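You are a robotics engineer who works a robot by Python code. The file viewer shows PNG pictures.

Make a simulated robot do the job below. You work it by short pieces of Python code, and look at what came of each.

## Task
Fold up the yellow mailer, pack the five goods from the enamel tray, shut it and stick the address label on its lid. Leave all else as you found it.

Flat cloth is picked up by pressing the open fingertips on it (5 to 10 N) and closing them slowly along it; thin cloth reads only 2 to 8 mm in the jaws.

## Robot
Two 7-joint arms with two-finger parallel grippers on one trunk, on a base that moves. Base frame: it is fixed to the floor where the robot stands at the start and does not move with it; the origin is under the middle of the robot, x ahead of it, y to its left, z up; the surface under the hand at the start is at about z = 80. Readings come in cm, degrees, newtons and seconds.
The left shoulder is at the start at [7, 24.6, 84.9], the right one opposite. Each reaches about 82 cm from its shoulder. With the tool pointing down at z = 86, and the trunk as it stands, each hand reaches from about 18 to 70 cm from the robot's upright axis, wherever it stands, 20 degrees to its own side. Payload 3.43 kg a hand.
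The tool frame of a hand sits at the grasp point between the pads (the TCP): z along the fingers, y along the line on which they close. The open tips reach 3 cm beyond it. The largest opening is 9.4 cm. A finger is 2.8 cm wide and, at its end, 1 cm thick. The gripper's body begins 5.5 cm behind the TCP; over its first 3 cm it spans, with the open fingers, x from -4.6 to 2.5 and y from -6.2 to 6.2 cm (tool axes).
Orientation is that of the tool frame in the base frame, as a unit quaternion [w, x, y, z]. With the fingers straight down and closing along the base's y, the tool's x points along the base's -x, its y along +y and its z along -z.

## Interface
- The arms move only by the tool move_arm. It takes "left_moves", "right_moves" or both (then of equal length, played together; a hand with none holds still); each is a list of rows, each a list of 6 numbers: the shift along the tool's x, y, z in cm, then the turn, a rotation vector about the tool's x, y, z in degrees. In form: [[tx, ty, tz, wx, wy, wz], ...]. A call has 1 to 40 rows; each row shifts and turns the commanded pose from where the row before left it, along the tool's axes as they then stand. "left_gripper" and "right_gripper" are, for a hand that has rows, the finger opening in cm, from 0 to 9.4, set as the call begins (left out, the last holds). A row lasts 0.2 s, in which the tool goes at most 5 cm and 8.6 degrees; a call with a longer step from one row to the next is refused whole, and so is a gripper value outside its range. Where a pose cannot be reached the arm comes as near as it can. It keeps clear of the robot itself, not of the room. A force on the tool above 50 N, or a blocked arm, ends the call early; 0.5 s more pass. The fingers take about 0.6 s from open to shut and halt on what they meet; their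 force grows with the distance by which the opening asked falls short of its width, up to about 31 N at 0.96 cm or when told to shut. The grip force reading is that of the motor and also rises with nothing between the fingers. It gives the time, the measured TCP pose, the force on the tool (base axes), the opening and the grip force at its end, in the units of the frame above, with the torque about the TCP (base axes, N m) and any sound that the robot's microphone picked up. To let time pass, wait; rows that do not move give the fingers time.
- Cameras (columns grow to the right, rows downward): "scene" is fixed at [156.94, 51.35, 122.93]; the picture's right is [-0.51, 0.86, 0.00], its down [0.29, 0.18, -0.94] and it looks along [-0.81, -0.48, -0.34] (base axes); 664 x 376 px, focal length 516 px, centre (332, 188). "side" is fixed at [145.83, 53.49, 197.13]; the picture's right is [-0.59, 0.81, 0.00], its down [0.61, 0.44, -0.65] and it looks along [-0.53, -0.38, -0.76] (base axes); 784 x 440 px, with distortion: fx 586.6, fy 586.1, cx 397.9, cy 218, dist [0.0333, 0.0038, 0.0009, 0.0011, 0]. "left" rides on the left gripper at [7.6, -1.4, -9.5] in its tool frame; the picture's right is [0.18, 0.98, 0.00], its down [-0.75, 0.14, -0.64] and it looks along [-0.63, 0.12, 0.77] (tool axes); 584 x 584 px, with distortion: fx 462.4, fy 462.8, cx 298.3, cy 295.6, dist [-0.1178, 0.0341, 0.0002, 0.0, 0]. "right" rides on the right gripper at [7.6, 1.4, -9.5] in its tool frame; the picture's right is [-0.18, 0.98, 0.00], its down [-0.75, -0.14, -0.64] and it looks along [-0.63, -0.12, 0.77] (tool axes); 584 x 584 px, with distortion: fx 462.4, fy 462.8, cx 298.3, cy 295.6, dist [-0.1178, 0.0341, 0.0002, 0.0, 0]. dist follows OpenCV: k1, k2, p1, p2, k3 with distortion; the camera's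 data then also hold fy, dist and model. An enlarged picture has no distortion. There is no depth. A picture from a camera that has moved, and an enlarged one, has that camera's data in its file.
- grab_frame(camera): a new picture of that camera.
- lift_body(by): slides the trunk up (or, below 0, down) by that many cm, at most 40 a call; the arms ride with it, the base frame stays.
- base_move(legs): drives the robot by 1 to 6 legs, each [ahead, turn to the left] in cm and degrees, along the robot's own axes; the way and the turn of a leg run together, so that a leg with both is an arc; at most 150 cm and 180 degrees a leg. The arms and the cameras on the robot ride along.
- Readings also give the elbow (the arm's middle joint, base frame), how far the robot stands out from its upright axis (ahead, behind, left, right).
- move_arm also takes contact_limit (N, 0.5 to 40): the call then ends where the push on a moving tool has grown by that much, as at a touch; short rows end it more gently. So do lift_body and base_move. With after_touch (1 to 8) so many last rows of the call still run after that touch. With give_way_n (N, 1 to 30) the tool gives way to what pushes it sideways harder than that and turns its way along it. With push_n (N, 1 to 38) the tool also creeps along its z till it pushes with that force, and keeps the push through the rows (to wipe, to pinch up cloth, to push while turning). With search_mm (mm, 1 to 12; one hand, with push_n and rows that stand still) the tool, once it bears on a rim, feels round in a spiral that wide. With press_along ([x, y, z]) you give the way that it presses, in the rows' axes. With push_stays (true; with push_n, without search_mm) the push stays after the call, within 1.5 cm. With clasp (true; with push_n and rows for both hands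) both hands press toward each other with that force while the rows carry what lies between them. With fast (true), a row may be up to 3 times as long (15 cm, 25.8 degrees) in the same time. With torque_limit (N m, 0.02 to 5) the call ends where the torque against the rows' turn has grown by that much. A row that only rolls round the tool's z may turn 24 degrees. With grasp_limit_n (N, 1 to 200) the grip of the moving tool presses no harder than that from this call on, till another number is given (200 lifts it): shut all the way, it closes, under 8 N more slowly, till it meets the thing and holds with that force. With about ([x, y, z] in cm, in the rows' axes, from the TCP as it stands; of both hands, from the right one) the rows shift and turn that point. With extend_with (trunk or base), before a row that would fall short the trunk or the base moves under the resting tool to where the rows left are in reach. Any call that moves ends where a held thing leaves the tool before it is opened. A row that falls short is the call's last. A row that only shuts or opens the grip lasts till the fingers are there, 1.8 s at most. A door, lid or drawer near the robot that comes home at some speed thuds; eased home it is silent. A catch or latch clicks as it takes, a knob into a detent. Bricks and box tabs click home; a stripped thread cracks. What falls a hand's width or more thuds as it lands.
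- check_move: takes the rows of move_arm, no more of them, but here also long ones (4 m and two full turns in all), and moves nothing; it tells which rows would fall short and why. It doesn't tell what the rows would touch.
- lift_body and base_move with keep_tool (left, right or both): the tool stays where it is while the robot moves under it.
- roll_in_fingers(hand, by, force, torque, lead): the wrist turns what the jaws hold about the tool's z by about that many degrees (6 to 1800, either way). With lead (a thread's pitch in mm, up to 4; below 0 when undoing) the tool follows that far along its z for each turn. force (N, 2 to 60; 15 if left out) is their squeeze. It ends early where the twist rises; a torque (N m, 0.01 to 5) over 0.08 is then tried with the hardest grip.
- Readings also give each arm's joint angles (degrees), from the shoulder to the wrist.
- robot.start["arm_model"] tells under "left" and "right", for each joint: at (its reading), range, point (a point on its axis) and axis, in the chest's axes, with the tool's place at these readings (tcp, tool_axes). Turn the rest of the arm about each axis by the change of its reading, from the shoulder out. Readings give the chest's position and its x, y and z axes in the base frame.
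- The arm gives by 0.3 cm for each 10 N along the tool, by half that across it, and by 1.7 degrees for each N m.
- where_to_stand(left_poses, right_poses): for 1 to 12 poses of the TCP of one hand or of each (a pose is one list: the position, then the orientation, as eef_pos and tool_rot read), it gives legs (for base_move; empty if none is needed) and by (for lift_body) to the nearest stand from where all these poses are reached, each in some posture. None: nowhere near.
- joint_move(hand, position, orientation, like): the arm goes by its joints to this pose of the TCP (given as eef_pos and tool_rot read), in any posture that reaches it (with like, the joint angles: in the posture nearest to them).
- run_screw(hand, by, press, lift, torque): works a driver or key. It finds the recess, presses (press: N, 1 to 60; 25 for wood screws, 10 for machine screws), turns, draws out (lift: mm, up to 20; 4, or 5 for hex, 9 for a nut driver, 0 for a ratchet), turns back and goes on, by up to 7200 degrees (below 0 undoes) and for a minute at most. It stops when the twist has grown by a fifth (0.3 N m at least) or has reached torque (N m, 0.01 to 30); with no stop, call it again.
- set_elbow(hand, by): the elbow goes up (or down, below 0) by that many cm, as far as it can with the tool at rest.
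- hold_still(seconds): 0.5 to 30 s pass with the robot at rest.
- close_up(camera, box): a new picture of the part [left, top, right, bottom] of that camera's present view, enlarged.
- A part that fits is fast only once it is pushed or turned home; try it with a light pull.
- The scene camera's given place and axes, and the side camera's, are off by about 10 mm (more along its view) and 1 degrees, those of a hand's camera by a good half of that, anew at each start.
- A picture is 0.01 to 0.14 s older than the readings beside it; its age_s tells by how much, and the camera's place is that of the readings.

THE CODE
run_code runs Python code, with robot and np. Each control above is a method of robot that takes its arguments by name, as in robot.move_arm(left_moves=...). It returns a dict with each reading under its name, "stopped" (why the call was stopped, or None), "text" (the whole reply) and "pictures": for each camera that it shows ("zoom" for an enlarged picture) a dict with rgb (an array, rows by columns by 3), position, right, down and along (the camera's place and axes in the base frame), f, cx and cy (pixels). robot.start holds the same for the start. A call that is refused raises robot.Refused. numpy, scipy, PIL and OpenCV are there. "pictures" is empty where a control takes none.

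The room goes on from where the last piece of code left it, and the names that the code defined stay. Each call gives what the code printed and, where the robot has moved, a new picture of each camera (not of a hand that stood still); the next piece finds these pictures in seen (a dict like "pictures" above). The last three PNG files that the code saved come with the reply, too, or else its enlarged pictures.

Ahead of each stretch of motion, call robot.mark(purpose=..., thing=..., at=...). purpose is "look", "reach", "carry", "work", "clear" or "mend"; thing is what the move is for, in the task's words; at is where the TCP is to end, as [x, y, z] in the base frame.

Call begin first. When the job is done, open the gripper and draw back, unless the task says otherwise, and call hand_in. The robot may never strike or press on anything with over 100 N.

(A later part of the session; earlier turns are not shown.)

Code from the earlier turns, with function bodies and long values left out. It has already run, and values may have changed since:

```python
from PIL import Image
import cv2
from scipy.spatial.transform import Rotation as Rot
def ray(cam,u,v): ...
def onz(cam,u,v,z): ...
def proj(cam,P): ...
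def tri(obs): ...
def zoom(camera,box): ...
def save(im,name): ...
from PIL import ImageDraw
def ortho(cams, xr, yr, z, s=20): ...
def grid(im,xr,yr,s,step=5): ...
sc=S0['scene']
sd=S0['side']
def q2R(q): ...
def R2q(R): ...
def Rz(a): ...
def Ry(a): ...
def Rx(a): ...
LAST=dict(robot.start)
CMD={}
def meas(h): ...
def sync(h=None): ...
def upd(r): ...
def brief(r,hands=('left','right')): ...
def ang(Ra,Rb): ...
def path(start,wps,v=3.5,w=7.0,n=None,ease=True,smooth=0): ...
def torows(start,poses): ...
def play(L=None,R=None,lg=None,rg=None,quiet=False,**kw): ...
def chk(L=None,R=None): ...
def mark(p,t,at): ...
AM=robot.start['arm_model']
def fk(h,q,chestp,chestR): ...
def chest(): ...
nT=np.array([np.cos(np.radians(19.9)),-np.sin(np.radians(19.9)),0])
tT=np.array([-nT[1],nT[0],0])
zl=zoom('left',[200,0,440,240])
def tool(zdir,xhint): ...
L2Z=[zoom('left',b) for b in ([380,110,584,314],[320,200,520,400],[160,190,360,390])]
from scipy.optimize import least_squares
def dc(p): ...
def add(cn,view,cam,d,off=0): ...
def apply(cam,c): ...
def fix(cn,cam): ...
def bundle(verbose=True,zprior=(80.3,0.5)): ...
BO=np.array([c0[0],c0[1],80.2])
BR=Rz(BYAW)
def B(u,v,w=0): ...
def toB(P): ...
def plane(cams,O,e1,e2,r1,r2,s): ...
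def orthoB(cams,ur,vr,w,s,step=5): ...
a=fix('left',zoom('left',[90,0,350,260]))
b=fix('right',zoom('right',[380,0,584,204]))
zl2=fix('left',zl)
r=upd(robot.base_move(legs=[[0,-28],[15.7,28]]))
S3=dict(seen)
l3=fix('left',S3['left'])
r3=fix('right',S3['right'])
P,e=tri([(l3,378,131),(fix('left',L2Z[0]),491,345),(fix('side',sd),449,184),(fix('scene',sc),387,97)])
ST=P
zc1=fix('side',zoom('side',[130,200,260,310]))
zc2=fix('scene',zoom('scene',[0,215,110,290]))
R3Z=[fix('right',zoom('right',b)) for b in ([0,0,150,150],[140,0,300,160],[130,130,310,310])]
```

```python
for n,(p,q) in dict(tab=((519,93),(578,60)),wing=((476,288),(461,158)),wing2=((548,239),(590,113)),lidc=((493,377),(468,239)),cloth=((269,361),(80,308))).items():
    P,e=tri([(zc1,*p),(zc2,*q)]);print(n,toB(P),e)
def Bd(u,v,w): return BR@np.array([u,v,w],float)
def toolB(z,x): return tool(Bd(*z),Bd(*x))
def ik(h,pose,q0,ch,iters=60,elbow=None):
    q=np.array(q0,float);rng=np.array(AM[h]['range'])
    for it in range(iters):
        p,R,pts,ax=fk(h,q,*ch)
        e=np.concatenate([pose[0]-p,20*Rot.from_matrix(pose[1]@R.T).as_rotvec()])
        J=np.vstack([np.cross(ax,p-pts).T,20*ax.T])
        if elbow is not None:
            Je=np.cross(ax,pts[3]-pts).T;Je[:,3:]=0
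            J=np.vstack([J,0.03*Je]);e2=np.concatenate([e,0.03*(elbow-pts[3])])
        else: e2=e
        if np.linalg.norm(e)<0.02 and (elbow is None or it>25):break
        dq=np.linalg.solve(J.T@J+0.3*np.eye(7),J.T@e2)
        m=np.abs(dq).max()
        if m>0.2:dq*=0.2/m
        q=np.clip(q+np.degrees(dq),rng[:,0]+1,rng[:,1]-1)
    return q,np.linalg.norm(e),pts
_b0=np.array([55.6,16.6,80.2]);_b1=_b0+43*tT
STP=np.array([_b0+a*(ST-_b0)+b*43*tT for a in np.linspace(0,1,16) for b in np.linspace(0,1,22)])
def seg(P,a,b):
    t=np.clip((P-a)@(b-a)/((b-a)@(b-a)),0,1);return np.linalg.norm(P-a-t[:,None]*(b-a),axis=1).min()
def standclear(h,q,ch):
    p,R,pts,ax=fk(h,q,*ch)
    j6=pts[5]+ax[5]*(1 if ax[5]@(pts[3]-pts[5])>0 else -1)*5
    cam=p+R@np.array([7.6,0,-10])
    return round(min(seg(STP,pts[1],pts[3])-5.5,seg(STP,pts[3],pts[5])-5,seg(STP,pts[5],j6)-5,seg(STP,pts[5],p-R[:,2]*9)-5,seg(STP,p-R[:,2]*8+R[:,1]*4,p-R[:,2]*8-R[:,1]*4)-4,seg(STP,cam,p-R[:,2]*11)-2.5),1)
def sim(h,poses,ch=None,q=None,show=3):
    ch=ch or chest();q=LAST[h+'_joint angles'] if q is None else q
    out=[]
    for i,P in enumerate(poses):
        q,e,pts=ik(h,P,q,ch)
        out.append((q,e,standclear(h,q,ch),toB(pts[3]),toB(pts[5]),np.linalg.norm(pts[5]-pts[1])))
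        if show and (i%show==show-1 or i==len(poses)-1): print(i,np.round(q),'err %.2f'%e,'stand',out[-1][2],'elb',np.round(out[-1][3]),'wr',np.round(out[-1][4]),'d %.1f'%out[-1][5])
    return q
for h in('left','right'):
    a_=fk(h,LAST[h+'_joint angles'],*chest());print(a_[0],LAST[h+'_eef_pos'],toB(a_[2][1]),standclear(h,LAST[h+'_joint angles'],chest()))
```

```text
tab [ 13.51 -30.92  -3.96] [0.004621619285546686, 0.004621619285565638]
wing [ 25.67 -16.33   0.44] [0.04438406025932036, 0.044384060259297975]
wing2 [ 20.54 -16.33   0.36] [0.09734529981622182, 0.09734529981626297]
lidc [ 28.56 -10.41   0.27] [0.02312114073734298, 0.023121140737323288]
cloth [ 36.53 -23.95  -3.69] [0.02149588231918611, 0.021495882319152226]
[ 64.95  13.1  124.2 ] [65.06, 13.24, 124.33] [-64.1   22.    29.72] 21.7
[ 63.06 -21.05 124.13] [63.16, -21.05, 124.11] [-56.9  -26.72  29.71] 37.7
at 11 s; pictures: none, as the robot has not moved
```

```python
def dirB(psi,al):
    psi,al=np.radians(psi),np.radians(al);return np.array([np.cos(al)*np.cos(psi),np.cos(al)*np.sin(psi),-np.sin(al)])
def at(Pb,R,off): # pose whose tool-frame point off lies at box point Pb
    return (B(*Pb)-R@np.array(off,float),R)
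KW=np.array([[-8,12.0,-16.7,25,35],[0,12.0,-16.7,25,35],[15,13.5,-16.0,31,26],[30,15,-15.8,39,17],[60,15.5,-16,50,9],[90,15.5,-16,55,9],[130,15.5,-16,60,20]])
def Wpose(phi):
    r,v,psi,al=[np.interp(phi,KW[:,0],KW[:,i]) for i in range(1,5)]
    f=np.radians(phi);rh=np.array([np.cos(f),0,np.sin(f)]);m=np.array([-np.sin(f),0,np.cos(f)])
    d=dirB(psi,al);y=-(m-d*(m@d));y/=np.linalg.norm(y)
    R=BR@np.stack([np.cross(y,d),y,d],1)
    C=np.array([7.3,0,0.25])+r*rh+np.array([0,v,0])-0.25*m
    return at(C,R,[0,4.7,0])
RH=toolB(dirB(-12,45),[0.2,1,0])
def holdL(w): return at([-1,3,w],RH,[0,0,3])
cp,cR=chest(); ch2=(cp+[0,0,-8],Rz(15)@cR)
def moved(P): return (Rz(15)@(P[0]-cp)+cp+[0,0,-8],Rz(15)@P[1])
Rs=moved(CMD['right']);Ls=moved(CMD['left'])
p0=Wpose(0);pre=(p0[0]+Bd(0,-1.5,9),p0[1])
print(toB(Rs[0]),toB(Ls[0]),toB(p0[0]))
q=sim('right',path(Rs,[pre,p0]),ch2)
q=sim('right',[Wpose(f) for f in range(0,126,5)],ch2,q)
print('left')
q=sim('left',path(Ls,[(B(-14,6,32),RH),holdL(0.9)]),ch2,show=2)
```

```text
[-16.48   0.13  35.91] [-28.39  32.34  36.13] [ 21.74 -15.56   3.85]
2 [166. -13. -11.  80.  45. -94. -70.] err 0.00 stand 23.1 elb [-45. -14.  49.] wr [-13.  -4.  51.] d 51.7
5 [160.  -9. -16.  83.  40. -70. -89.] err 0.00 stand 26.3 elb [-41. -15.  48.] wr [-8. -9. 45.] d 50.8
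8 [ 151.   -0.  -18.   80.   38.  -49. -106.] err 0.00 stand 30.7 elb [-36. -17.  46.] wr [ -3. -14.  38.] d 51.6
11 [ 140.   13.  -14.   71.   38.  -33. -124.] err 0.00 stand 35.5 elb [-30. -22.  41.] wr [  2. -19.  31.] d 54.4
14 [ 122.   27.   -0.   51.   40.  -25. -141.] err 0.01 stand 40.3 elb [-24. -26.  33.] wr [  8. -24.  23.] d 58.9
17 [ 111.   30.   10.   49.   41.  -17. -152.] err 0.00 stand 40.1 elb [-23. -26.  28.] wr [  8. -22.  15.] d 59.3
2 [ 111.   36.   22.   51.   38.  -15. -170.] err 0.00 stand 41.8 elb [-23. -29.  28.] wr [  7. -23.  16.] d 58.9
5 [ 101.   52.   59.   56.   -5.  -16. -171.] err 0.02 stand 43.1 elb [-25. -35.  24.] wr [  6. -24.  17.] d 57.9
8 [  82.   61.   97.   65.  -38.  -22. -171.] err 0.02 stand 41.9 elb [-27. -39.  20.] wr [  4. -26.  18.] d 55.8
11 [  48.   59.  146.   76.  -63.  -36. -171.] err 2.07 stand 39.2 elb [-29. -40.  13.] wr [  1. -27.  18.] d 52.8
14 [  36.   67.  146.   90.  -62.  -32. -171.] err 11.60 stand 37.0 elb [-32. -43.  13.] wr [ -3. -26.  14.] d 48.5
17 [  17.   84.  146.  106.  -57.  -14. -171.] err 23.34 stand 38.2 elb [-36. -48.  18.] wr [-11. -28.   9.] d 42.4
20 [  25.   90.  146.  108.  -22.  -16. -171.] err 32.89 stand 37.7 elb [-37. -49.  21.] wr [-10. -29.  16.] d 41.8
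23 [ 169.  140.   22.  117.  -82.  -66. -171.] err 23.11 stand 38.1 elb [-45. -42.   0.] wr [-15. -30.  12.] d 38.0
25 [ 169.  146.   26.  120.  -84.  -76. -171.] err 24.50 stand 38.5 elb [-46. -40.  -2.] wr [-17. -31.  12.] d 36.5
left
1 [157.  15.  43.  73. 116. 110.  83.] err 0.00 stand 15.9 elb [-61.  33.  47.] wr [-29.  28.  54.] d 53.6
3 [155.  14.  50.  78. 119.  93.  92.] err 0.00 stand 14.2 elb [-60.  32.  47.] wr [-29.  22.  53.] d 52.3
5 [153.  11.  56.  81. 119.  77. 100.] err 0.00 stand 12.7 elb [-59.  31.  47.] wr [-28.  17.  50.] d 51.4
7 [151.   7.  59.  82. 117.  62. 106.] err 0.00 stand 12.2 elb [-57.  29.  46.] wr [-28.  12.  48.] d 51.1
9 [147.   1.  59.  82. 114.  49. 113.] err 0.00 stand 9.9 elb [-55.  27.  45.] wr [-26.   9.  43.] d 51.2
11 [142.  -3.  55.  82. 111.  41. 120.] err 0.00 stand 5.0 elb [-52.  26.  43.] wr [-24.   8.  37.] d 51.2
13 [136.  -9.  51.  79. 109.  34. 127.] err 0.00 stand 4.5 elb [-49.  24.  41.] wr [-22.   7.  31.] d 52.0
15 [129. -15.  46.  73. 106.  28. 132.] err 0.00 stand 5.7 elb [-46.  22.  37.] wr [-19.   7.  24.] d 53.8
17 [118. -21.  41.  63. 105.  25. 134.] err 0.00 stand 6.3 elb [-44.  21.  32.] wr [-17.   6.  18.] d 56.3
18 [115. -22.  40.  60. 104.  24. 134.] err 0.02 stand 6.6 elb [-43.  20.  31.] wr [-16.   6.  16.] d 57.0
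at 11 s; pictures: none, as the robot has not moved
```

```python
KW=np.array([[-8,11.6,-15.6,25,35],[0,11.6,-15.6,25,35],[15,13.2,-16.2,31,28],[30,14.5,-16.3,39,22],[60,15.5,-16.3,50,18],[90,15.5,-16.3,55,18],[130,15.5,-16.3,60,25]])
def Wpose(phi):
    r,v,psi,al=[np.interp(phi,KW[:,0],KW[:,i]) for i in range(1,5)]
    f=np.radians(phi);rh=np.array([np.cos(f),0,np.sin(f)]);m=np.array([-np.sin(f),0,np.cos(f)])
    d=dirB(psi,al);R=toolB(d,[np.sin(np.radians(psi)),-np.cos(np.radians(psi)),0])
    C=np.array([7.3,0,0.25])+r*rh+np.array([0,v,0])-0.25*m
    return at(C,R,[-1.4,4.7,-0.3])
# hand model: boxes in tool frame
def handboxes(h,op):
    s=1.4 if h=='right' else -1.4;o=op/2
    bx={}
    for n,sg in(('p',1),('m',-1)):
        for k,(t,z0,z1) in enumerate(((1.0,0.5,3),(1.5,-1,0.5),(2.0,-5.5,-1))):
            y=sorted([sg*o,sg*(o+t)]);bx['f%s%d'%(n,k)]=([-1.4,y[0],z0],[1.4,y[1],z1])
    bx['body']=([-4.6,-6.2,-8.5],[2.5,6.2,-5.5]);bx['body2']=([-3.2,-5.5,-11.5],[3.2,5.5,-8.5])
    bx['cam']=([4,s-1.8,-13],[9.8,s+1.8,-8]);bx['wrist']=([-4,-4,-22],[4,4,-11.5])
    return bx
def sdist(h,pose,op,Pw):
    Q=(Pw-pose[0])@pose[1];o={}
    for n,(lo,hi) in handboxes(h,op).items():
        c=(np.array(lo)+hi)/2;e=(np.array(hi)-lo)/2;d=np.abs(Q-c)-e
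        o[n]=float((np.linalg.norm(np.maximum(d,0),axis=1)+np.minimum(d.max(1),0)).min())
    return o
def handpts(h,pose,op):
    P=[];N=[]
    for n,(lo,hi) in handboxes(h,op).items():
        g=np.array(np.meshgrid(*[np.linspace(lo[i],hi[i],max(2,int((hi[i]-lo[i])/0.8)+1)) for i in range(3)])).reshape(3,-1).T
        P.append(g@pose[1].T+pose[0]);N+=[n]*len(g)
    return np.vstack(P),np.array(N)
def polypts(poly,st=0.2):
    from matplotlib.path import Path
    poly=np.array(poly,float);lo,hi=poly.min(0),poly.max(0)
    g=np.array(np.meshgrid(np.arange(lo[0],hi[0],st*2),np.arange(lo[1],hi[1],st*2))).reshape(2,-1).T
    g=g[Path(poly).contains_points(g)]
    e=[np.linspace(a,b,max(2,int(np.linalg.norm(b-a)/st))) for a,b in zip(poly,np.roll(poly,-1,0))]
    return np.vstack([g]+e)
def polypts(poly,st=0.2):
    poly=np.array(poly,float);lo,hi=poly.min(0),poly.max(0)
    g=np.array(np.meshgrid(np.arange(lo[0],hi[0],st*2),np.arange(lo[1],hi[1],st*2))).reshape(2,-1).T
    c=poly.astype(np.float32).reshape(-1,1,2)
    g=np.array([p for p in g if cv2.pointPolygonTest(c,(float(p[0]),float(p[1])),False)>0]).reshape(-1,2)
    e=[np.linspace(a,b,max(2,int(np.linalg.norm(b-a)/st))) for a,b in zip(poly,np.roll(poly,-1,0))]
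    return np.vstack([g]+e)
half=[(0,11),(0.3,11),(0.3,17.5),(0.7,17.95),(5.1,17.95),(6.35,15.4),(6.65,11),(7,11),(7.2,10.3),(7.9,11.9),(8.9,13.1),(10.3,14.3),(11.7,15.3),(13.2,16.25),(18.45,16.25),(20.6,10.4),(21.25,10.3),(21.25,9.8),(25.5,9.8),(27,9),(27.5,7.5)]
SHEET=polypts(half+[(r,-v) for r,v in half[::-1]])
def sheet(phi):
    f=np.radians(phi);rh=np.array([np.cos(f),0,np.sin(f)]);m=np.array([-np.sin(f),0,np.cos(f)])
    P=np.array([7.3,0,0.25])+SHEET[:,:1]*rh+SHEET[:,1:]*np.array([0,1,0])-0.2*m
    return P@BR.T+BO
for f in range(0,131,10):
    o=sdist('right',Wpose(f),9.4,sheet(f));o2=sdist('left',holdL(0.9),0,sheet(f))
    print(f,{k:round(v,2) for k,v in o.items() if v<2.5},'L',round(min(o2.values()),1))
p0=Wpose(0);pre=(p0[0]+Bd(0,-1.5,9),p0[1])
q=sim('right',path(Rs,[pre,p0]),ch2,show=0)
q=sim('right',[Wpose(f) for f in range(0,126,5)],ch2,q)
```

```text
0 {'fp0': 0.51, 'fp1': 0.24, 'fp2': 0.88, 'body': 1.71} L 7.5
10 {'fp0': 0.56, 'fp1': 0.11, 'fp2': 0.69, 'body': 2.41} L 7.5
20 {'fp0': 0.6, 'fp1': 0.02, 'fp2': 0.47} L 7.6
30 {'fp0': 0.61, 'fp1': 0.08, 'fp2': 0.58} L 7.6
40 {'fp0': 0.65, 'fp1': 0.08, 'fp2': 0.63} L 7.6
50 {'fp0': 0.66, 'fp1': 0.1, 'fp2': 0.68} L 7.6
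60 {'fp0': 0.62, 'fp1': 0.07, 'fp2': 0.71, 'fm0': 1.84} L 7.6
70 {'fp0': 0.62, 'fp1': 0.07, 'fp2': 0.71, 'fm0': 1.68} L 7.6
80 {'fp0': 0.52, 'fp1': 0.07, 'fp2': 0.7} L 7.6
90 {'fp0': 0.32, 'fp1': 0.07, 'fp2': 0.68} L 7.5
100 {'fp0': 0.11, 'fp1': -0.14, 'fp2': 0.66} L 7.2
110 {'fp0': -0.02, 'fp1': -0.23, 'fp2': 0.63} L 5.2
120 {'fp0': -0.18, 'fp1': -0.29, 'fp2': 0.61} L 2.8
130 {'fp0': -0.4, 'fp1': -0.29, 'fp2': 0.6} L 0.3
2 [ 109.   34.   17.   45.   42.  -21. -160.] err 0.00 stand 41.7 elb [-23. -28.  27.] wr [  8. -24.  16.] d 60.0
5 [ 109.   39.   26.   43.   43.  -29. -168.] err 0.00 stand 44.0 elb [-23. -30.  27.] wr [  9. -26.  18.] d 60.2
8 [ 114.   43.   27.   47.   43.  -36. -170.] err 0.00 stand 45.7 elb [-24. -32.  28.] wr [  8. -28.  21.] d 59.6
11 [ 122.   47.   26.   55.   41.  -39. -171.] err 0.00 stand 46.4 elb [-26. -34.  30.] wr [  7. -29.  23.] d 58.1
14 [ 132.   52.   23.   66.   37.  -38. -171.] err 0.02 stand 44.8 elb [-28. -37.  32.] wr [  4. -30.  25.] d 55.5
17 [ 144.   57.   17.   78.   32.  -36. -171.] err 0.02 stand 43.0 elb [-31. -40.  33.] wr [  0. -30.  26.] d 52.4
20 [ 156.   59.    8.   88.   27.  -34. -170.] err 0.00 stand 41.1 elb [-33. -42.  34.] wr [ -3. -30.  26.] d 49.1
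23 [ 166.   60.   -1.   97.   23.  -32. -169.] err 0.00 stand 39.4 elb [-35. -44.  35.] wr [ -6. -30.  26.] d 45.9
25 [ 169.   59.   -7.  102.   24.  -31. -171.] err 1.83 stand 38.6 elb [-36. -44.  36.] wr [ -8. -30.  24.] d 44.0
at 11 s; pictures: none, as the robot has not moved
```

```python
def Wpose(phi):
    r,v,psi,al=[np.interp(phi,KW[:,0],KW[:,i]) for i in range(1,5)]
    f=np.radians(phi);rh=np.array([np.cos(f),0,np.sin(f)]);m=np.array([-np.sin(f),0,np.cos(f)])
    d=dirB(psi,al);R=toolB(d,[-np.sin(np.radians(psi)),np.cos(np.radians(psi)),0])
    C=np.array([7.3,0,0.25])+r*rh+np.array([0,v,0])-0.25*m
    return at(C,R,[1.4,-4.7,-0.3])
for f in range(0,131,15):
    o=sdist('right',Wpose(f),9.4,sheet(f))
    print(f,{k:round(v,2) for k,v in o.items() if v<3})
mark('reach','yellow mailer',Wpose(0)[0])
r=upd(robot.base_move(legs=[[0,15]])); brief(r)
r=upd(robot.lift_body(by=-8)); sync(); brief(r)
print(r['robot x, y, heading'],r['chest position'])
p0=Wpose(0);pre=(p0[0]+Bd(-1,-2,9),p0[1])
midR=((CMD['right'][0]+pre[0])/2+Bd(0,-4,2),toolB(dirB(20,62),[-1,0,0]))
pr=path(CMD['right'],[midR,pre],w=8,smooth=3)
pl=path(CMD['left'],[(B(-14,5,30),RH),holdL(3)],n=len(pr),smooth=4)
print(len(pr));q=sim('right',pr+[p0]+[Wpose(f) for f in range(0,126,5)],show=5);sim('left',pl,show=4)
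print(chk(pl,pr))
```

```text
0 {'fm0': 0.51, 'fm1': 0.24, 'fm2': 0.88, 'body': 1.86}
15 {'fm0': 0.59, 'fm1': 0.03, 'fm2': 0.61}
30 {'fm0': 0.61, 'fm1': 0.08, 'fm2': 0.58}
45 {'fm0': 0.65, 'fm1': 0.11, 'fm2': 0.66}
60 {'fp0': 1.84, 'fm0': 0.62, 'fm1': 0.07, 'fm2': 0.71}
75 {'fp0': 2.09, 'fm0': 0.6, 'fm1': 0.07, 'fm2': 0.71}
90 {'fm0': 0.32, 'fm1': 0.07, 'fm2': 0.68}
105 {'fm0': 0.03, 'fm1': -0.19, 'fm2': 0.65}
120 {'fm0': -0.18, 'fm1': -0.29, 'fm2': 0.61}
t=12.7 stop=None
 left p=[59.1, 25.43, 124.23] F=[-0.4, 1.1, 0.8] T=[0.04, 0.04, -0.01] w=9.41 g=0.1
 right p=[66.0, -8.09, 124.08] F=[-0.5, -0.3, 0.2] T=[-0.01, 0.01, 0.01] w=9.4 g=0.0
t=14.3 stop=None
 left p=[59.02, 25.46, 116.21] F=[0.9, 0.4, -0.7] T=[0.01, 0.0, 0.01] w=9.41 g=0.0
 right p=[65.93, -8.21, 116.16] F=[0.2, 0.4, 1.2] T=[0.0, -0.01, 0.02] w=9.4 g=0.0
[14.97, -3.6, 14.9] [15.25, -3.9, 102.01]
25
4 [ 167.  -14.  -16.   80.   56. -101.  -38.] err 0.00 stand 24.4 elb [-45. -14.  49.] wr [-12.  -7.  52.] d 51.6
9 [162. -15. -27.  85.  59. -84. -21.] err 0.00 stand 25.9 elb [-43. -13.  48.] wr [ -9. -12.  48.] d 50.3
14 [153. -16. -36.  84.  63. -69.   1.] err 0.00 stand 29.7 elb [-40. -12.  46.] wr [ -6. -16.  43.] d 50.3
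19 [139.  -1. -35.  75.  76. -52.  13.] err 0.00 stand 35.1 elb [-31. -16.  42.] wr [  1. -21.  34.] d 53.2
24 [120.  12. -28.  55.  89. -38.  23.] err 0.00 stand 36.4 elb [-25. -20.  34.] wr [  7. -24.  24.] d 58.2
29 [110.  20. -17.  45.  98. -37.   5.] err 0.00 stand 37.8 elb [-23. -22.  28.] wr [  9. -25.  16.] d 59.9
34 [117.  25. -13.  48.  98. -51.   1.] err 0.00 stand 40.9 elb [-24. -25.  31.] wr [  8. -28.  21.] d 59.4
39 [132.  27. -14.  63.  97. -59.  -4.] err 0.00 stand 41.1 elb [-26. -28.  37.] wr [  5. -30.  24.] d 56.4
44 [146.  27. -19.  82.  96. -61. -11.] err 0.00 stand 39.1 elb [-30. -29.  41.] wr [ -1. -30.  26.] d 51.1
49 [156.  23. -23.  97.  94. -61. -16.] err 0.02 stand 37.7 elb [-34. -29.  45.] wr [ -6. -30.  26.] d 45.8
51 [158.  22. -25. 102.  94. -61. -19.] err 0.02 stand 37.4 elb [-35. -29.  45.] wr [ -8. -30.  25.] d 43.8
3 [156.  16.  47.  78. 118. 101.  89.] err 0.00 stand 14.4 elb [-61.  33.  47.] wr [-28.  25.  53.] d 52.4
7 [154.  12.  55.  83. 119.  77. 102.] err 0.00 stand 11.9 elb [-59.  31.  47.] wr [-28.  17.  49.] d 50.7
11 [150.   5.  59.  85. 115.  56. 112.] err 0.00 stand 10.6 elb [-56.  28.  46.] wr [-28.  10.  45.] d 50.1
15 [144.  -3.  56.  83. 111.  41. 122.] err 0.00 stand 5.7 elb [-52.  26.  44.] wr [-25.   7.  37.] d 50.7
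19 [134. -11.  49.  77. 107.  32. 130.] err 0.00 stand 6.0 elb [-48.  23.  40.] wr [-21.   7.  29.] d 52.6
23 [121. -19.  43.  65. 105.  27. 133.] err 0.00 stand 6.0 elb [-44.  21.  34.] wr [-17.   6.  20.] d 55.9
24 [118. -21.  42.  62. 104.  26. 132.] err 0.00 stand 6.3 elb [-43.  21.  32.] wr [-16.   6.  19.] d 56.7
every row is in reach
at 14 s; pictures: scene, right, left, side
```

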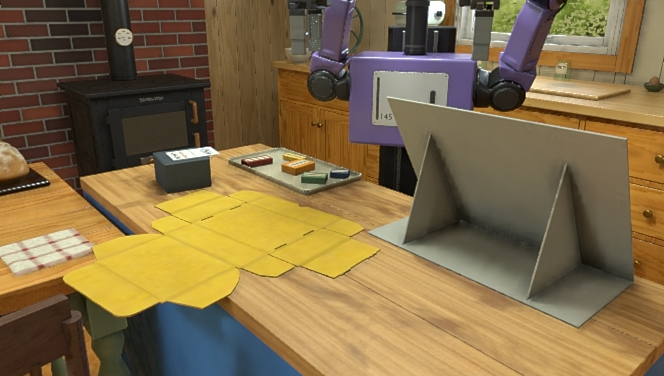

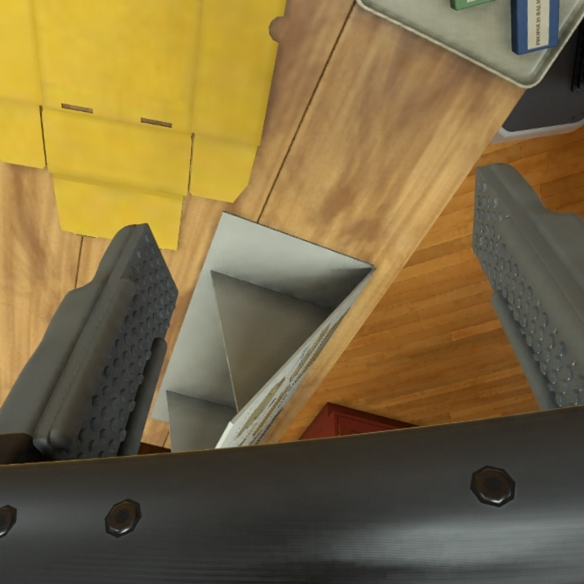

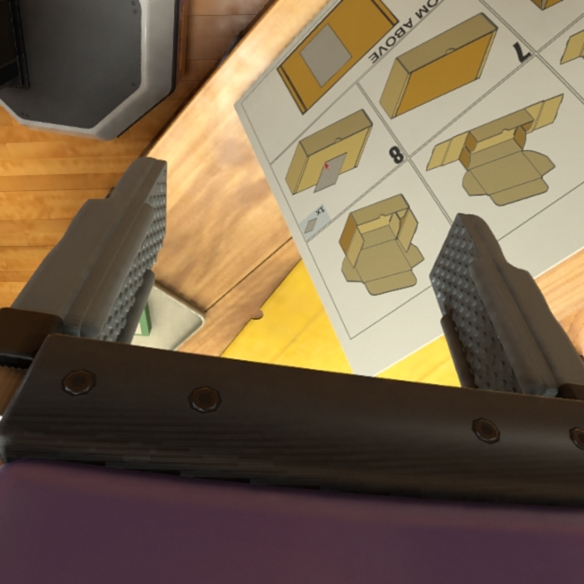

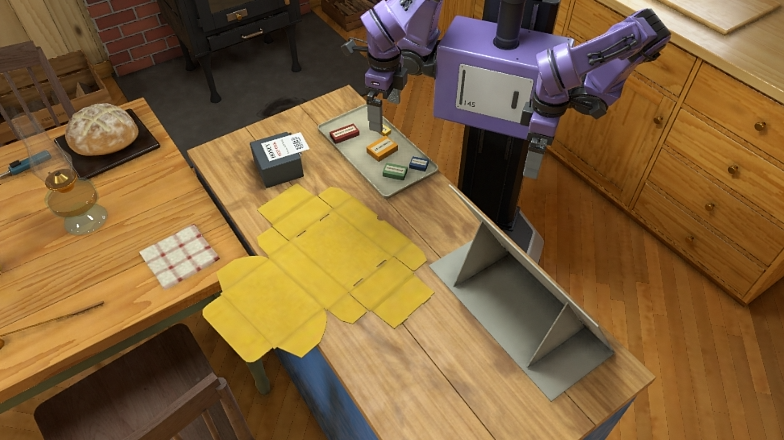

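```python
def holdL(w): return at([-1,2,w],RH,[0,0,3])
pl=path(CMD['left'],[(B(-15,3,31),RH),holdL(3)],n=len(pr),smooth=4)
mark('reach','yellow mailer',pre[0])
def state():
    for h in('left','right'):
        a_=fk(h,LAST[h+'_joint angles'],*chest())
        print(h,np.round(LAST[h+'_joint angles']),'tcp',toB(meas(h)[0]),'elb',np.round(toB(a_[2][3])),'wr',np.round(toB(a_[2][5])),'stand',standclear(h,LAST[h+'_joint angles'],chest()),'chest z',LAST['chest position'][2])
r=play(pl[:16],pr[:16],lg=0.0);state()
sim('left',pl[16:],show=3)
```

```text
t=18.2 stop=None
 left p=[70.42, -5.99, 104.77] F=[-0.5, -0.3, 0.3] T=[0.01, 0.0, 0.0] w=0.0 g=21.4
 right p=[83.95, -23.87, 105.56] F=[-0.1, -0.2, 0.8] T=[-0.02, 0.0, -0.03] w=9.4 g=0.1
 left joints allow a turn about the tool's z of: [290.0, -70.0] | right joints allow a turn about the tool's z of: [90.0, -240.0]
left [144.  -4.  58.  83. 110.  43. 123.] tcp [-12.34   2.79  24.57] elb [-52.  25.  44.] wr [-25.   6.  38.] stand 7.8 chest z 102.0
right [151. -12. -34.  82.  60. -64.   7.] tcp [  3.67 -12.9   25.36] elb [-38. -13.  46.] wr [ -5. -16.  42.] stand 31.0 chest z 102.0
2 [137. -11.  52.  79. 107.  36. 130.] err 0.00 stand 6.2 elb [-49.  23.  41.] wr [-22.   6.  31.] d 52.1
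5 [128. -17.  47.  71. 105.  30. 133.] err 0.00 stand 7.2 elb [-46.  22.  37.] wr [-19.   5.  24.] d 54.4
8 [117. -22.  43.  60. 103.  28. 132.] err 0.00 stand 7.3 elb [-43.  20.  32.] wr [-16.   5.  19.] d 57.0
at 18 s; pictures: scene, right, left, side
```

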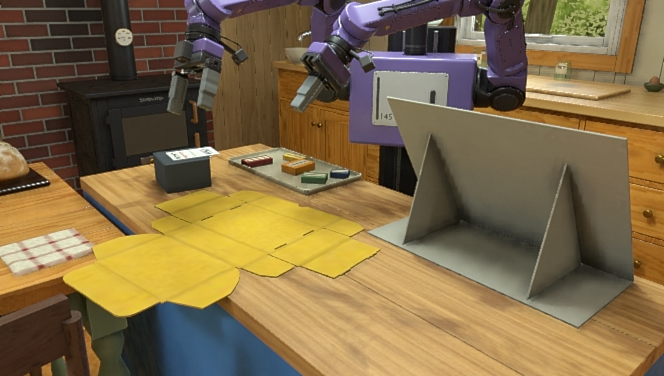

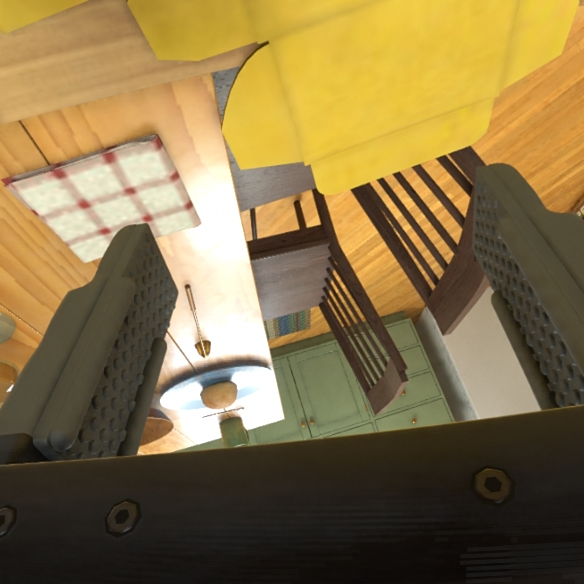

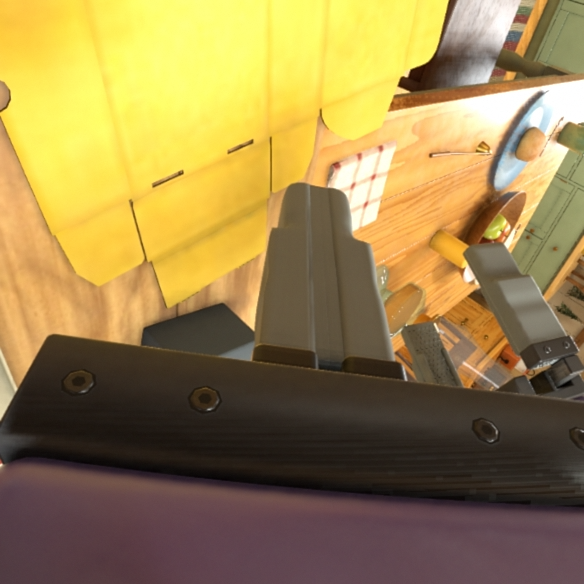

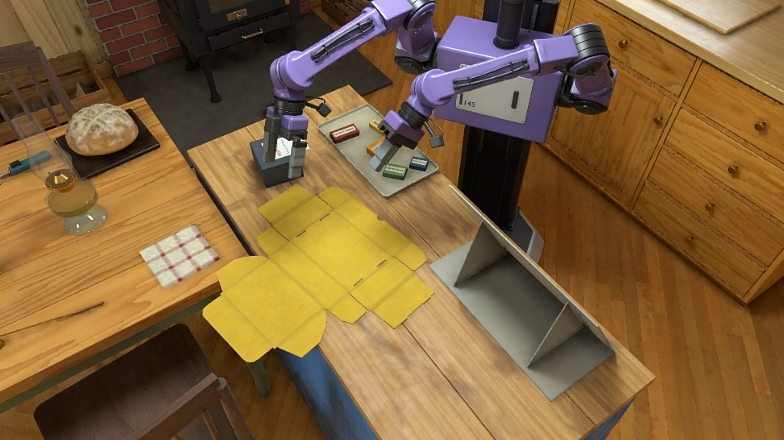

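```python
L4=zoom('left',[120,90,320,290]);save(L4['rgb'],'a.png')
r=play(pl[16:],pr[16:]);state()
mark('work','yellow mailer',holdL(0.9)[0])
r=play(L=path(CMD['left'],[holdL(0.0)],v=0.5,ease=False),contact_limit=8);state()
def lowest(h,op,pose=None):
    pose=pose or meas(h);c=np.array([[x,y,3] for x in(-1.4,1.4) for y in(-op/2-1,op/2+1)])@pose[1].T+pose[0];return toB(c[np.argmin(c[:,2])])
print(lowest('left',0))
```

```text
! left off by [-0.33 -0.23 -0.02] 0.3 deg
t=20.8 stop=None
 left p=[79.21, -7.93, 85.3] F=[0.7, -0.7, -0.3] T=[0.02, 0.01, 0.01] w=0.0 g=21.2
 right p=[100.63, -30.91, 92.86] F=[0.0, -0.9, 0.2] T=[0.0, 0.05, 0.01] w=9.4 g=0.0
 left joints allow a turn about the tool's z of: [300.0, -30.0] | right joints allow a turn about the tool's z of: [140.0, -200.0]
left [113. -18.  50.  60.  92.  33. 133.] tcp [-3.36  2.17  5.1 ] elb [-43.  22.  31.] wr [-16.   5.  19.] stand 7.1 chest z 102.01
right [121.  14. -25.  54.  83. -36.  25.] tcp [ 21.21 -17.4   12.66] elb [-25. -21.  34.] wr [  7. -24.  24.] stand 36.9 chest z 102.01
t=22.8 stop=stopped in row 6 (left hand): the force on the tool changed by as much as was asked; the commanded pose now lies on the row's line, as far along as the tool got
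 left p=[79.38, -7.91, 83.07] F=[-0.5, -0.5, 3.3] T=[-0.01, -0.04, 0.0] w=0.0 g=21.2
 left joints allow a turn about the tool's z of: [310.0, -80.0] | stopped in row 6 (left hand): the force on the tool changed by as much as was asked; the commanded pose now lies on the row's line, as far along as the tool got
left [108. -16.  53.  60.  80.  34. 137.] tcp [-3.2   2.22  2.87] elb [-42.  23.  28.] wr [-16.   5.  16.] stand 6.4 chest z 101.94
right [121.  14. -25.  54.  83. -36.  25.] tcp [ 21.23 -17.39  12.62] elb [-25. -21.  34.] wr [  7. -24.  24.] stand 37.0 chest z 101.94
[-1.52  3.27  0.04]
at 23 s; pictures: scene, right, left, side, a.png
```

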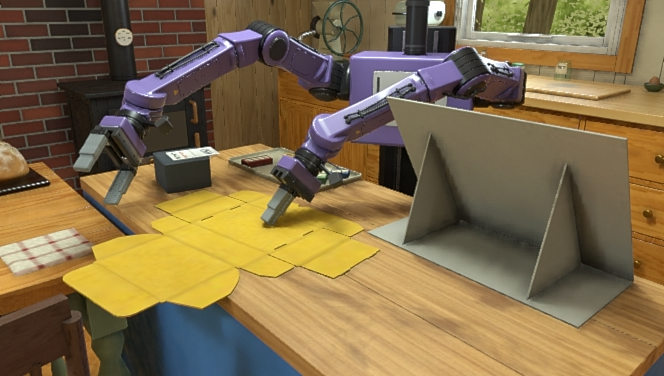

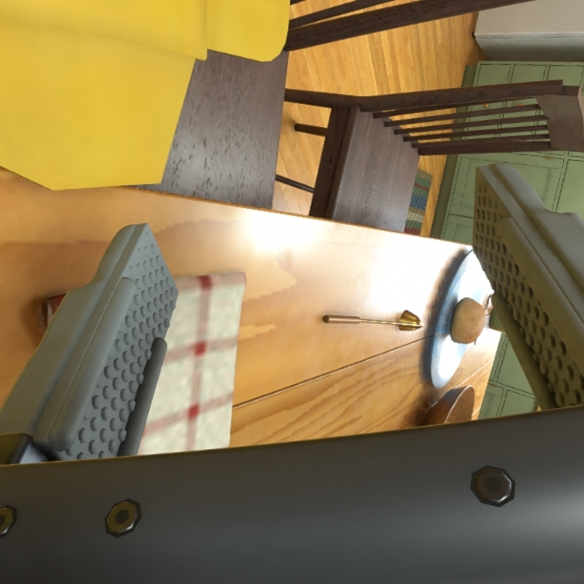

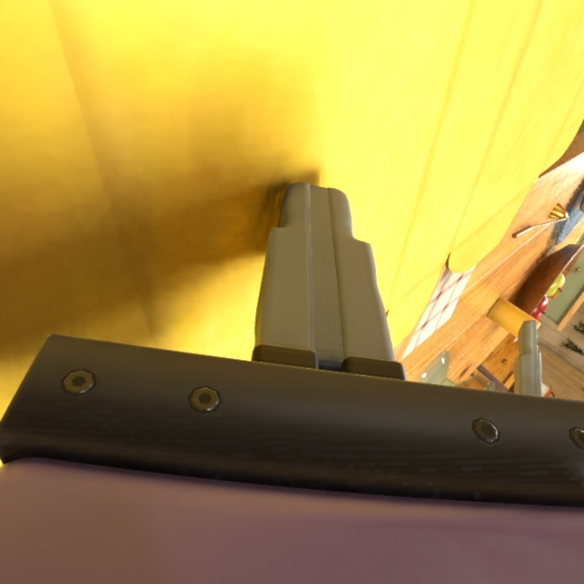

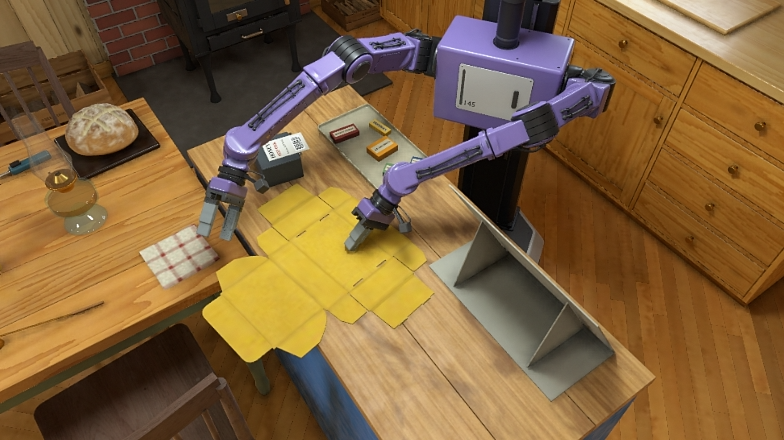

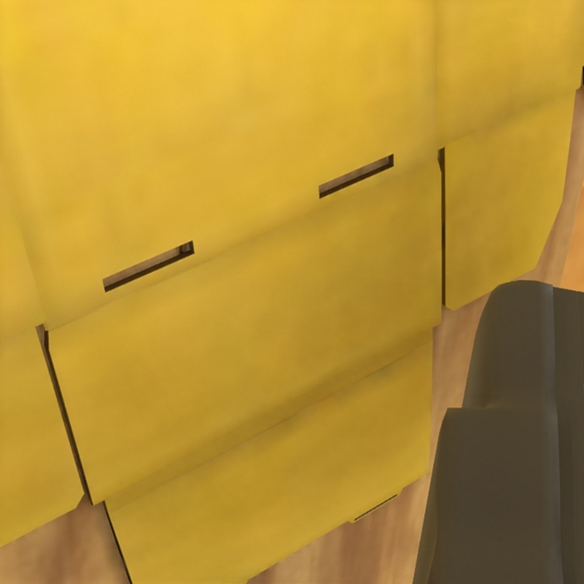

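```python
add('left','l4',L4,dict(sRF=(149,266),sRB=(356,176),cFR=(42,326),cBR=(441,150)))
def press(h,N,**kw):
    dn=CMD[h][1].T@np.array([0,0,-1.])
    r=upd(robot.move_arm(**{h+'_moves':[[0]*6]*3},push_n=N,push_stays=True,press_along=[float(x) for x in dn],**kw));sync(h);brief(r,[h]);return r
r=press('left',18)
p0=Wpose(0);low=(p0[0]+Bd(0.3,-2.4,0),p0[1])
print(sdist('right',low,9.4,sheet(0)))
mark('reach','yellow mailer',p0[0])
r=play(R=path(CMD['right'],[low],v=1.5),contact_limit=4);state()
rc=fix('right',r['pictures']['right'])
im=Image.fromarray(rc['rgb']);d=ImageDraw.Draw(im)
for p in proj(rc,[B(7.3+a,-b,0.3) for a,b in half[7:]]): d.ellipse([p[0]-2,p[1]-2,p[0]+2,p[1]+2],fill='red')
im.save('a.png')
```

```text
t=23.7 stop=None
 left p=[79.23, -7.93, 82.99] F=[-1.0, -0.6, 14.6] T=[-0.07, -0.17, 0.03] w=0.0 g=21.7
 left joints allow a turn about the tool's z of: [310.0, -80.0]
{'fp0': 5.759575406228921, 'fp1': 7.191182925384928, 'fp2': 8.051661625102893, 'fm0': 1.5415524135696912, 'fm1': 1.7109523474401331, 'fm2': 2.6801786093913575, 'body': 2.6937809841330376, 'body2': 4.253346049675791, 'cam': 7.888900568708645, 'wrist': 7.087535827696097}
  ! right off by [ 0.17  0.45 -0.13] 0.2 deg
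t=28.8 stop=None
 right p=[101.94, -31.26, 83.75] F=[0.2, 0.5, 0.5] T=[0.01, 0.02, -0.02] w=9.4 g=0.1
 right joints allow a turn about the tool's z of: [150.0, -190.0]
left [107. -17.  52.  60.  79.  33. 139.] tcp [-3.35  2.17  2.74] elb [-42.  23.  28.] wr [-17.   5.  16.] stand 6.3 chest z 101.87
right [106.  19. -18.  43.  86. -32.  18.] tcp [ 22.56 -17.56   3.55] elb [-23. -22.  27.] wr [  9. -24.  14.] stand 37.2 chest z 101.87
Traceback (most recent call last):
  File "code28", line 11, in <module>
    rc=fix('right',r['pictures']['right'])
                   ~~~~~~~~~~~~~^^^^^^^^^
KeyError: 'right'
at 29 s; pictures: scene, right, side
```

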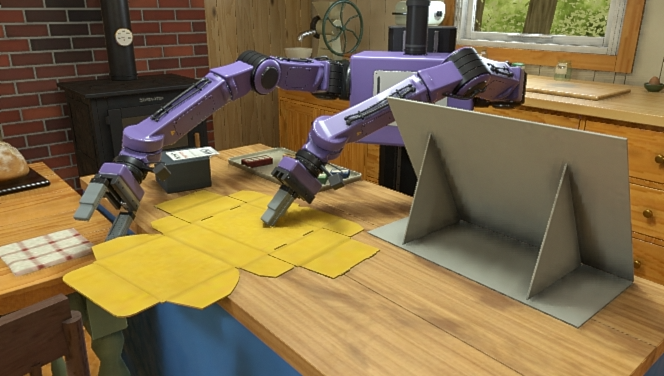

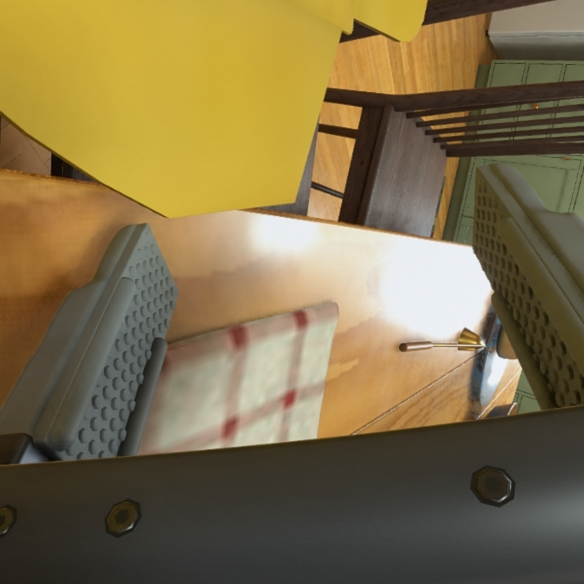

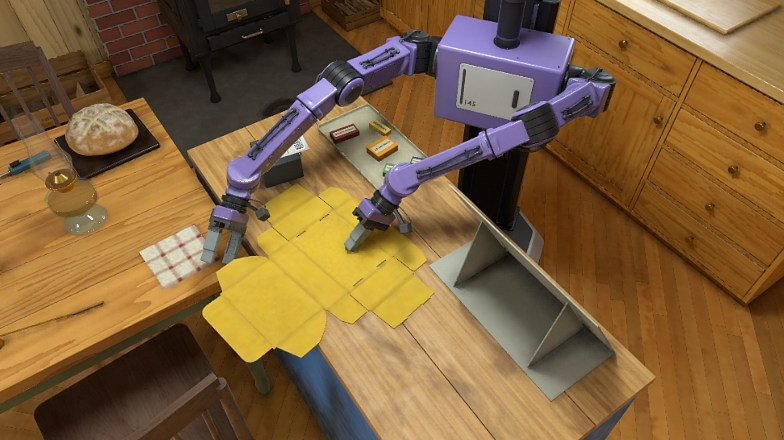

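```python
sync('right')
def pic(cn): 
    r=robot.grab_frame(camera=cn); return fix(cn,r['pictures'][cn])
def overlay(cam,pts,name,col='red',rad=2,scale=1):
    im=Image.fromarray(cam['rgb']).resize((cam['rgb'].shape[1]*scale,cam['rgb'].shape[0]*scale),Image.BICUBIC);d=ImageDraw.Draw(im)
    for p in proj(cam,pts)*scale: d.ellipse([p[0]-rad,p[1]-rad,p[0]+rad,p[1]+rad],fill=col)
    if name: im.save(name)
    return np.array(im)
rc=fix('right',seen['right'])
p,R=meas('right')
fp=[p+R@np.array([x,y,3]) for x in(-1.4,1.4) for y in(-5.7,-4.7,4.7,5.7)]
overlay(rc,[B(7.3+a,-b,0.3) for a,b in half[7:]]+fp,'a.png',scale=2,rad=3);
```

```text
at 29 s; pictures: a.png
```

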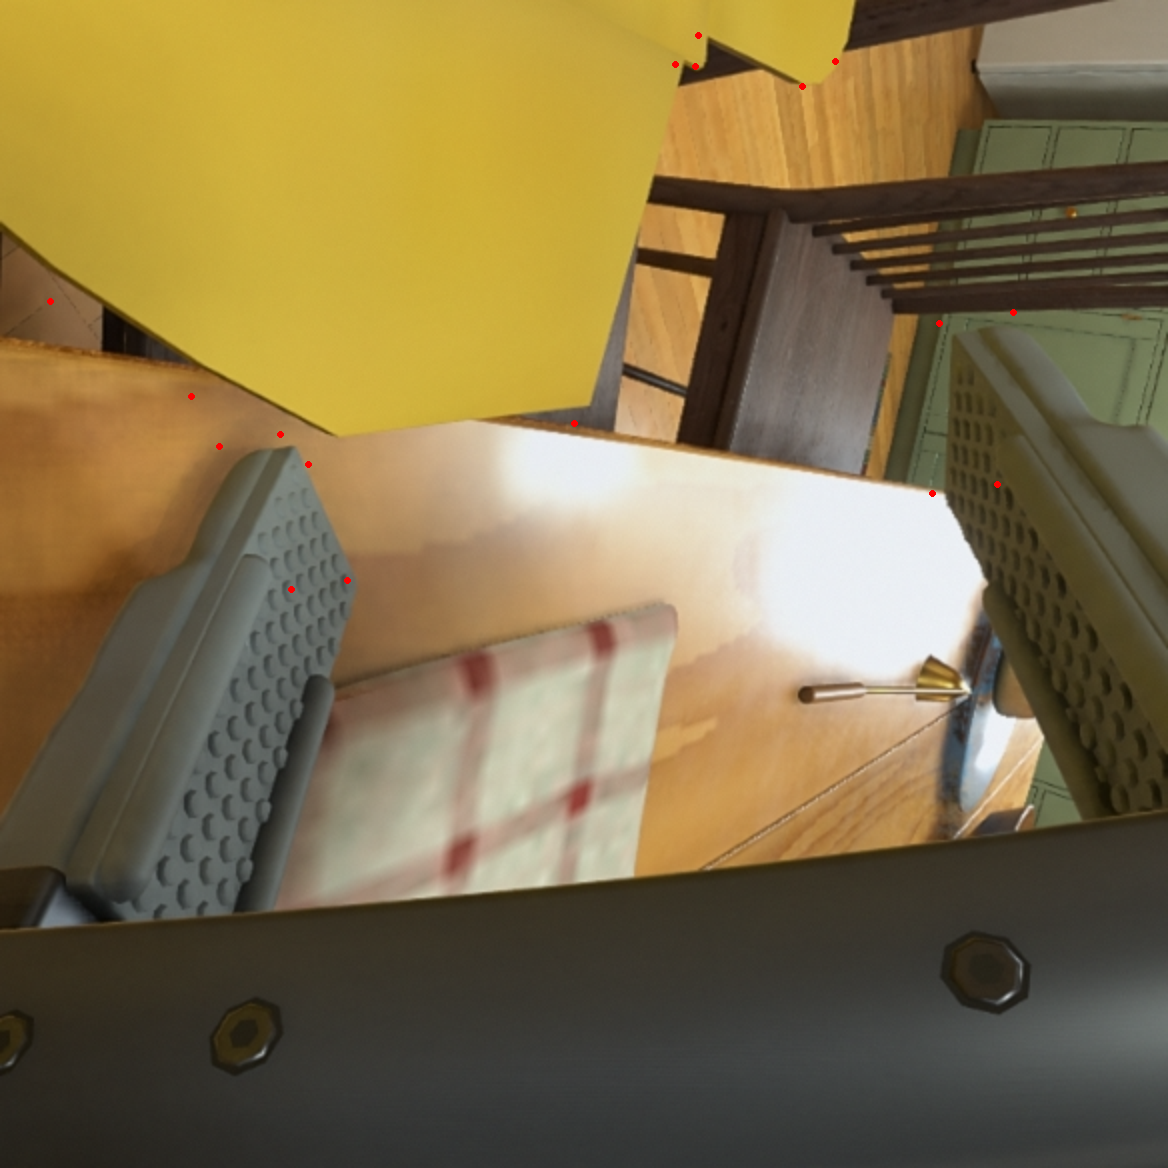

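```python
mark('work','yellow mailer',Wpose(45)[0])
p0=Wpose(0)
ps=path(CMD['right'],[(p0[0]+Bd(0.3,0.2,0),p0[1])],v=1.0,ease=False)+[Wpose(f) for f in (3,7,12,17,22,27,32,37,41,45,45,45,45)]
r=play(R=ps);state();brief(r,['left'])
```

```text
t=32.1 stop=None
 right p=[100.26, -29.56, 95.24] F=[0.8, -0.2, -2.0] T=[-0.07, -0.07, -0.01] w=9.4 g=0.1
 right joints allow a turn about the tool's z of: [170.0, -170.0]
left [107. -17.  53.  60.  80.  34. 138.] tcp [-3.3   2.2   2.74] elb [-42.  23.  28.] wr [-16.   5.  16.] stand 6.3 chest z 101.85
right [119.  27. -10.  49.  93. -52.   1.] tcp [ 20.64 -16.12  15.04] elb [-24. -26.  32.] wr [  8. -29.  22.] stand 42.1 chest z 101.85
t=32.1 stop=None
 left p=[79.28, -7.91, 82.94] F=[-2.3, 0.5, 18.5] T=[-0.09, -0.27, 0.02] w=0.0 g=21.6
 right joints allow a turn about the tool's z of: [170.0, -170.0]
at 32 s; pictures: scene, right, side
```

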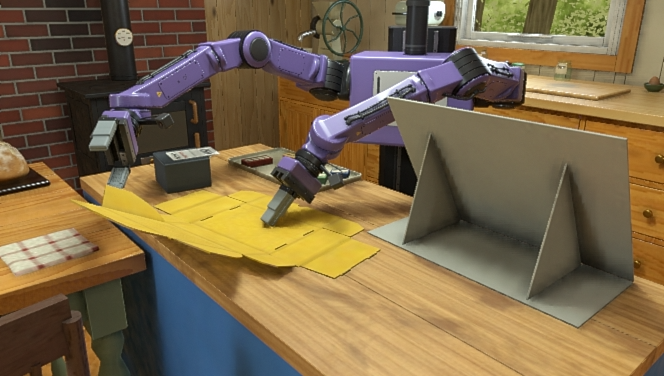

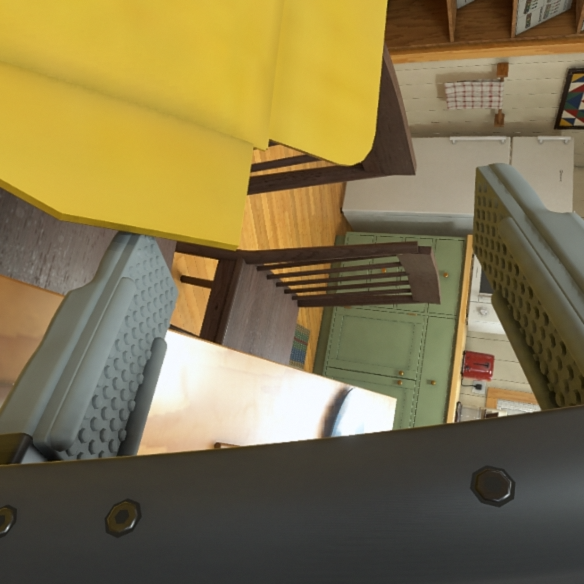

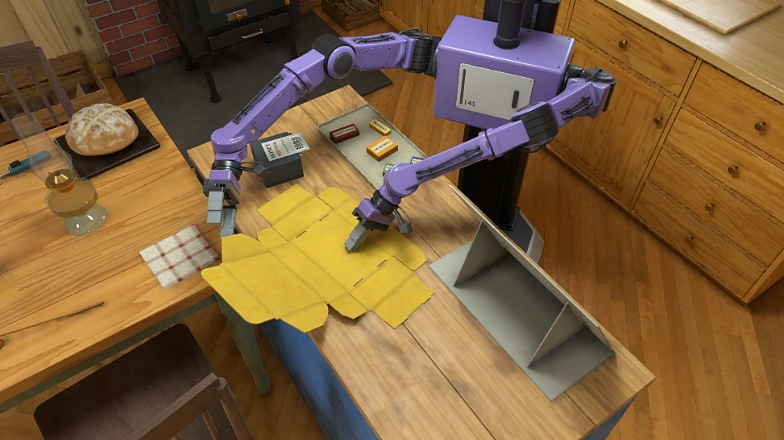

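```python
TH=0.25
def mir(p,su=1,sv=1): return [(su*a,sv*b) for a,b in p]
earF=[(7.6,11),(7.6,17.55),(8.0,17.95),(12.4,17.95),(13.65,15.4),(13.95,11)]
wing=[(14.5,10.2),(15.2,11.9),(16.2,13.1),(17.6,14.3),(19,15.3),(20.5,16.25),(25.75,16.25),(27.9,10.2)]
PAN={'floor':(None,None,None,[(-7.3,-11.25),(-7.3,11.25),(7.3,11.25),(7.3,-11.25)]),
 'front':('floor',(-7.3,0),(0,1),[(-7.3,-11),(-14.1,-11),(-14.1,11),(-7.3,11)]),
 'back':('floor',(7.3,0),(0,-1),[(7.3,-11),(14.3,-11),(14.3,11),(7.3,11)]),
 'lid':('back',(14.3,0),(0,-1),[(14.3,-10.2),(28.55,-10.2),(28.55,10.2),(14.3,10.2)]),
 'tuck':('lid',(28.55,0),(0,-1),[(28.55,-9.75),(32.8,-9.75),(34.2,-9.15),(34.8,-7.7),(34.8,7.7),(34.2,9.15),(32.8,9.75),(28.55,9.75)])}
for s,sg in(('L',1),('R',-1)):
    PAN['ef'+s]=('front',(0,11*sg),(sg,0),mir(earF,-1,sg))
    PAN['eb'+s]=('back',(0,11*sg),(sg,0),mir(earF,1,sg))
    PAN['wing'+s]=('lid',(0,10.2*sg),(sg,0),mir(wing,1,sg))
    PAN['out'+s]=('floor',(0,11.25*sg),(sg,0),mir([(-7.45,11.25),(-7.45,18.2),(7.45,18.2),(7.45,11.25)],1,sg))
    PAN['sp'+s]=('out'+s,(0,18.2*sg),(sg,0),mir([(-7.1,18.2),(-7.1,18.85),(7.1,18.85),(7.1,18.2)],1,sg))
    PAN['in'+s]=('sp'+s,(0,18.85*sg),(sg,0),mir([(-7.1,18.85),(-6.8,25.55),(-5.3,25.55),(-5.1,25.85),(-2.6,25.85),(-2.4,25.55),(2.4,25.55),(2.6,25.85),(5.1,25.85),(5.3,25.55),(6.8,25.55),(7.1,18.85)],1,sg))
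ANG={k:0. for k in PAN if k!='floor'}
POSE=dict(du=0.,dv=0.,yaw=0.)
HW=0.15  # height of the hinge plane in the box frame
def PT(name,A=None):
    A=A or {**ANG,**POSE}
    par,pt,ax,_=PAN[name]
    if par is None: return Rz(A['yaw']),np.array([A['du'],A['dv'],HW+A.get('dw',0)])
    R,t=PT(par,A);Q=Rot.from_rotvec(np.radians(A[name])*np.array([ax[0],ax[1],0.])).as_matrix();p=np.array([pt[0],pt[1],0.])
    return R@Q,t+R@(p-Q@p)
def MP(name,uv,A=None,h=0):
    R,t=PT(name,A);uv=np.atleast_2d(np.array(uv,float));P=np.hstack([uv,np.full((len(uv),1),h)])@R.T+t
    return P@BR.T+BO
def wire(cam,name=None,A=None,scale=1,only=None):
    im=Image.fromarray(cam['rgb']).resize((cam['rgb'].shape[1]*scale,cam['rgb'].shape[0]*scale),Image.BICUBIC);d=ImageDraw.Draw(im)
    for k in (only or PAN):
        pl_=np.array(PAN[k][3]+PAN[k][3][:1],float)
        dn=np.vstack([np.linspace(a,b,8) for a,b in zip(pl_[:-1],pl_[1:])]);W=MP(k,dn,A)
        D=W-cam['position'];ok=(D@cam['along'])>0.6*np.linalg.norm(D,axis=1);uv=proj(cam,W)*scale
        for i in range(len(uv)-1):
            if ok[i] and ok[i+1]: d.line([tuple(uv[i]),tuple(uv[i+1])],fill=(255,0,0),width=1)
    if name: im.save(name)
    return np.array(im)
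def fit(obs,keys,store=True):
    A={**ANG,**POSE,'dw':0.}
    def res(x):
        a={**A,**dict(zip(keys,x))}
        return np.concatenate([proj(c,MP(n,uv,a))[0]-np.array(px)-.5 for c,n,uv,px in obs]+[(x-[A[k] for k in keys])*0.01])
    s=least_squares(res,[A[k] for k in keys],loss='soft_l1',f_scale=3)
    o=dict(zip(keys,np.round(s.x,2)));print({k:float(v) for k,v in o.items()},'res',np.round(s.fun[:2*len(obs)]))
    if store:
        for k,v in o.items():
            if k in ANG: ANG[k]=float(v)
            elif k in POSE: POSE[k]=float(v)
    return o
def zf(cn,box): return fix(cn,zoom(cn,box))
za=zf('side',[185,180,395,345]);zb=zf('scene',[60,160,330,290])
save(za['rgb'],'a.png');save(zb['rgb'],'b.png')
```

```text
at 32 s; pictures: a.png, b.png
```

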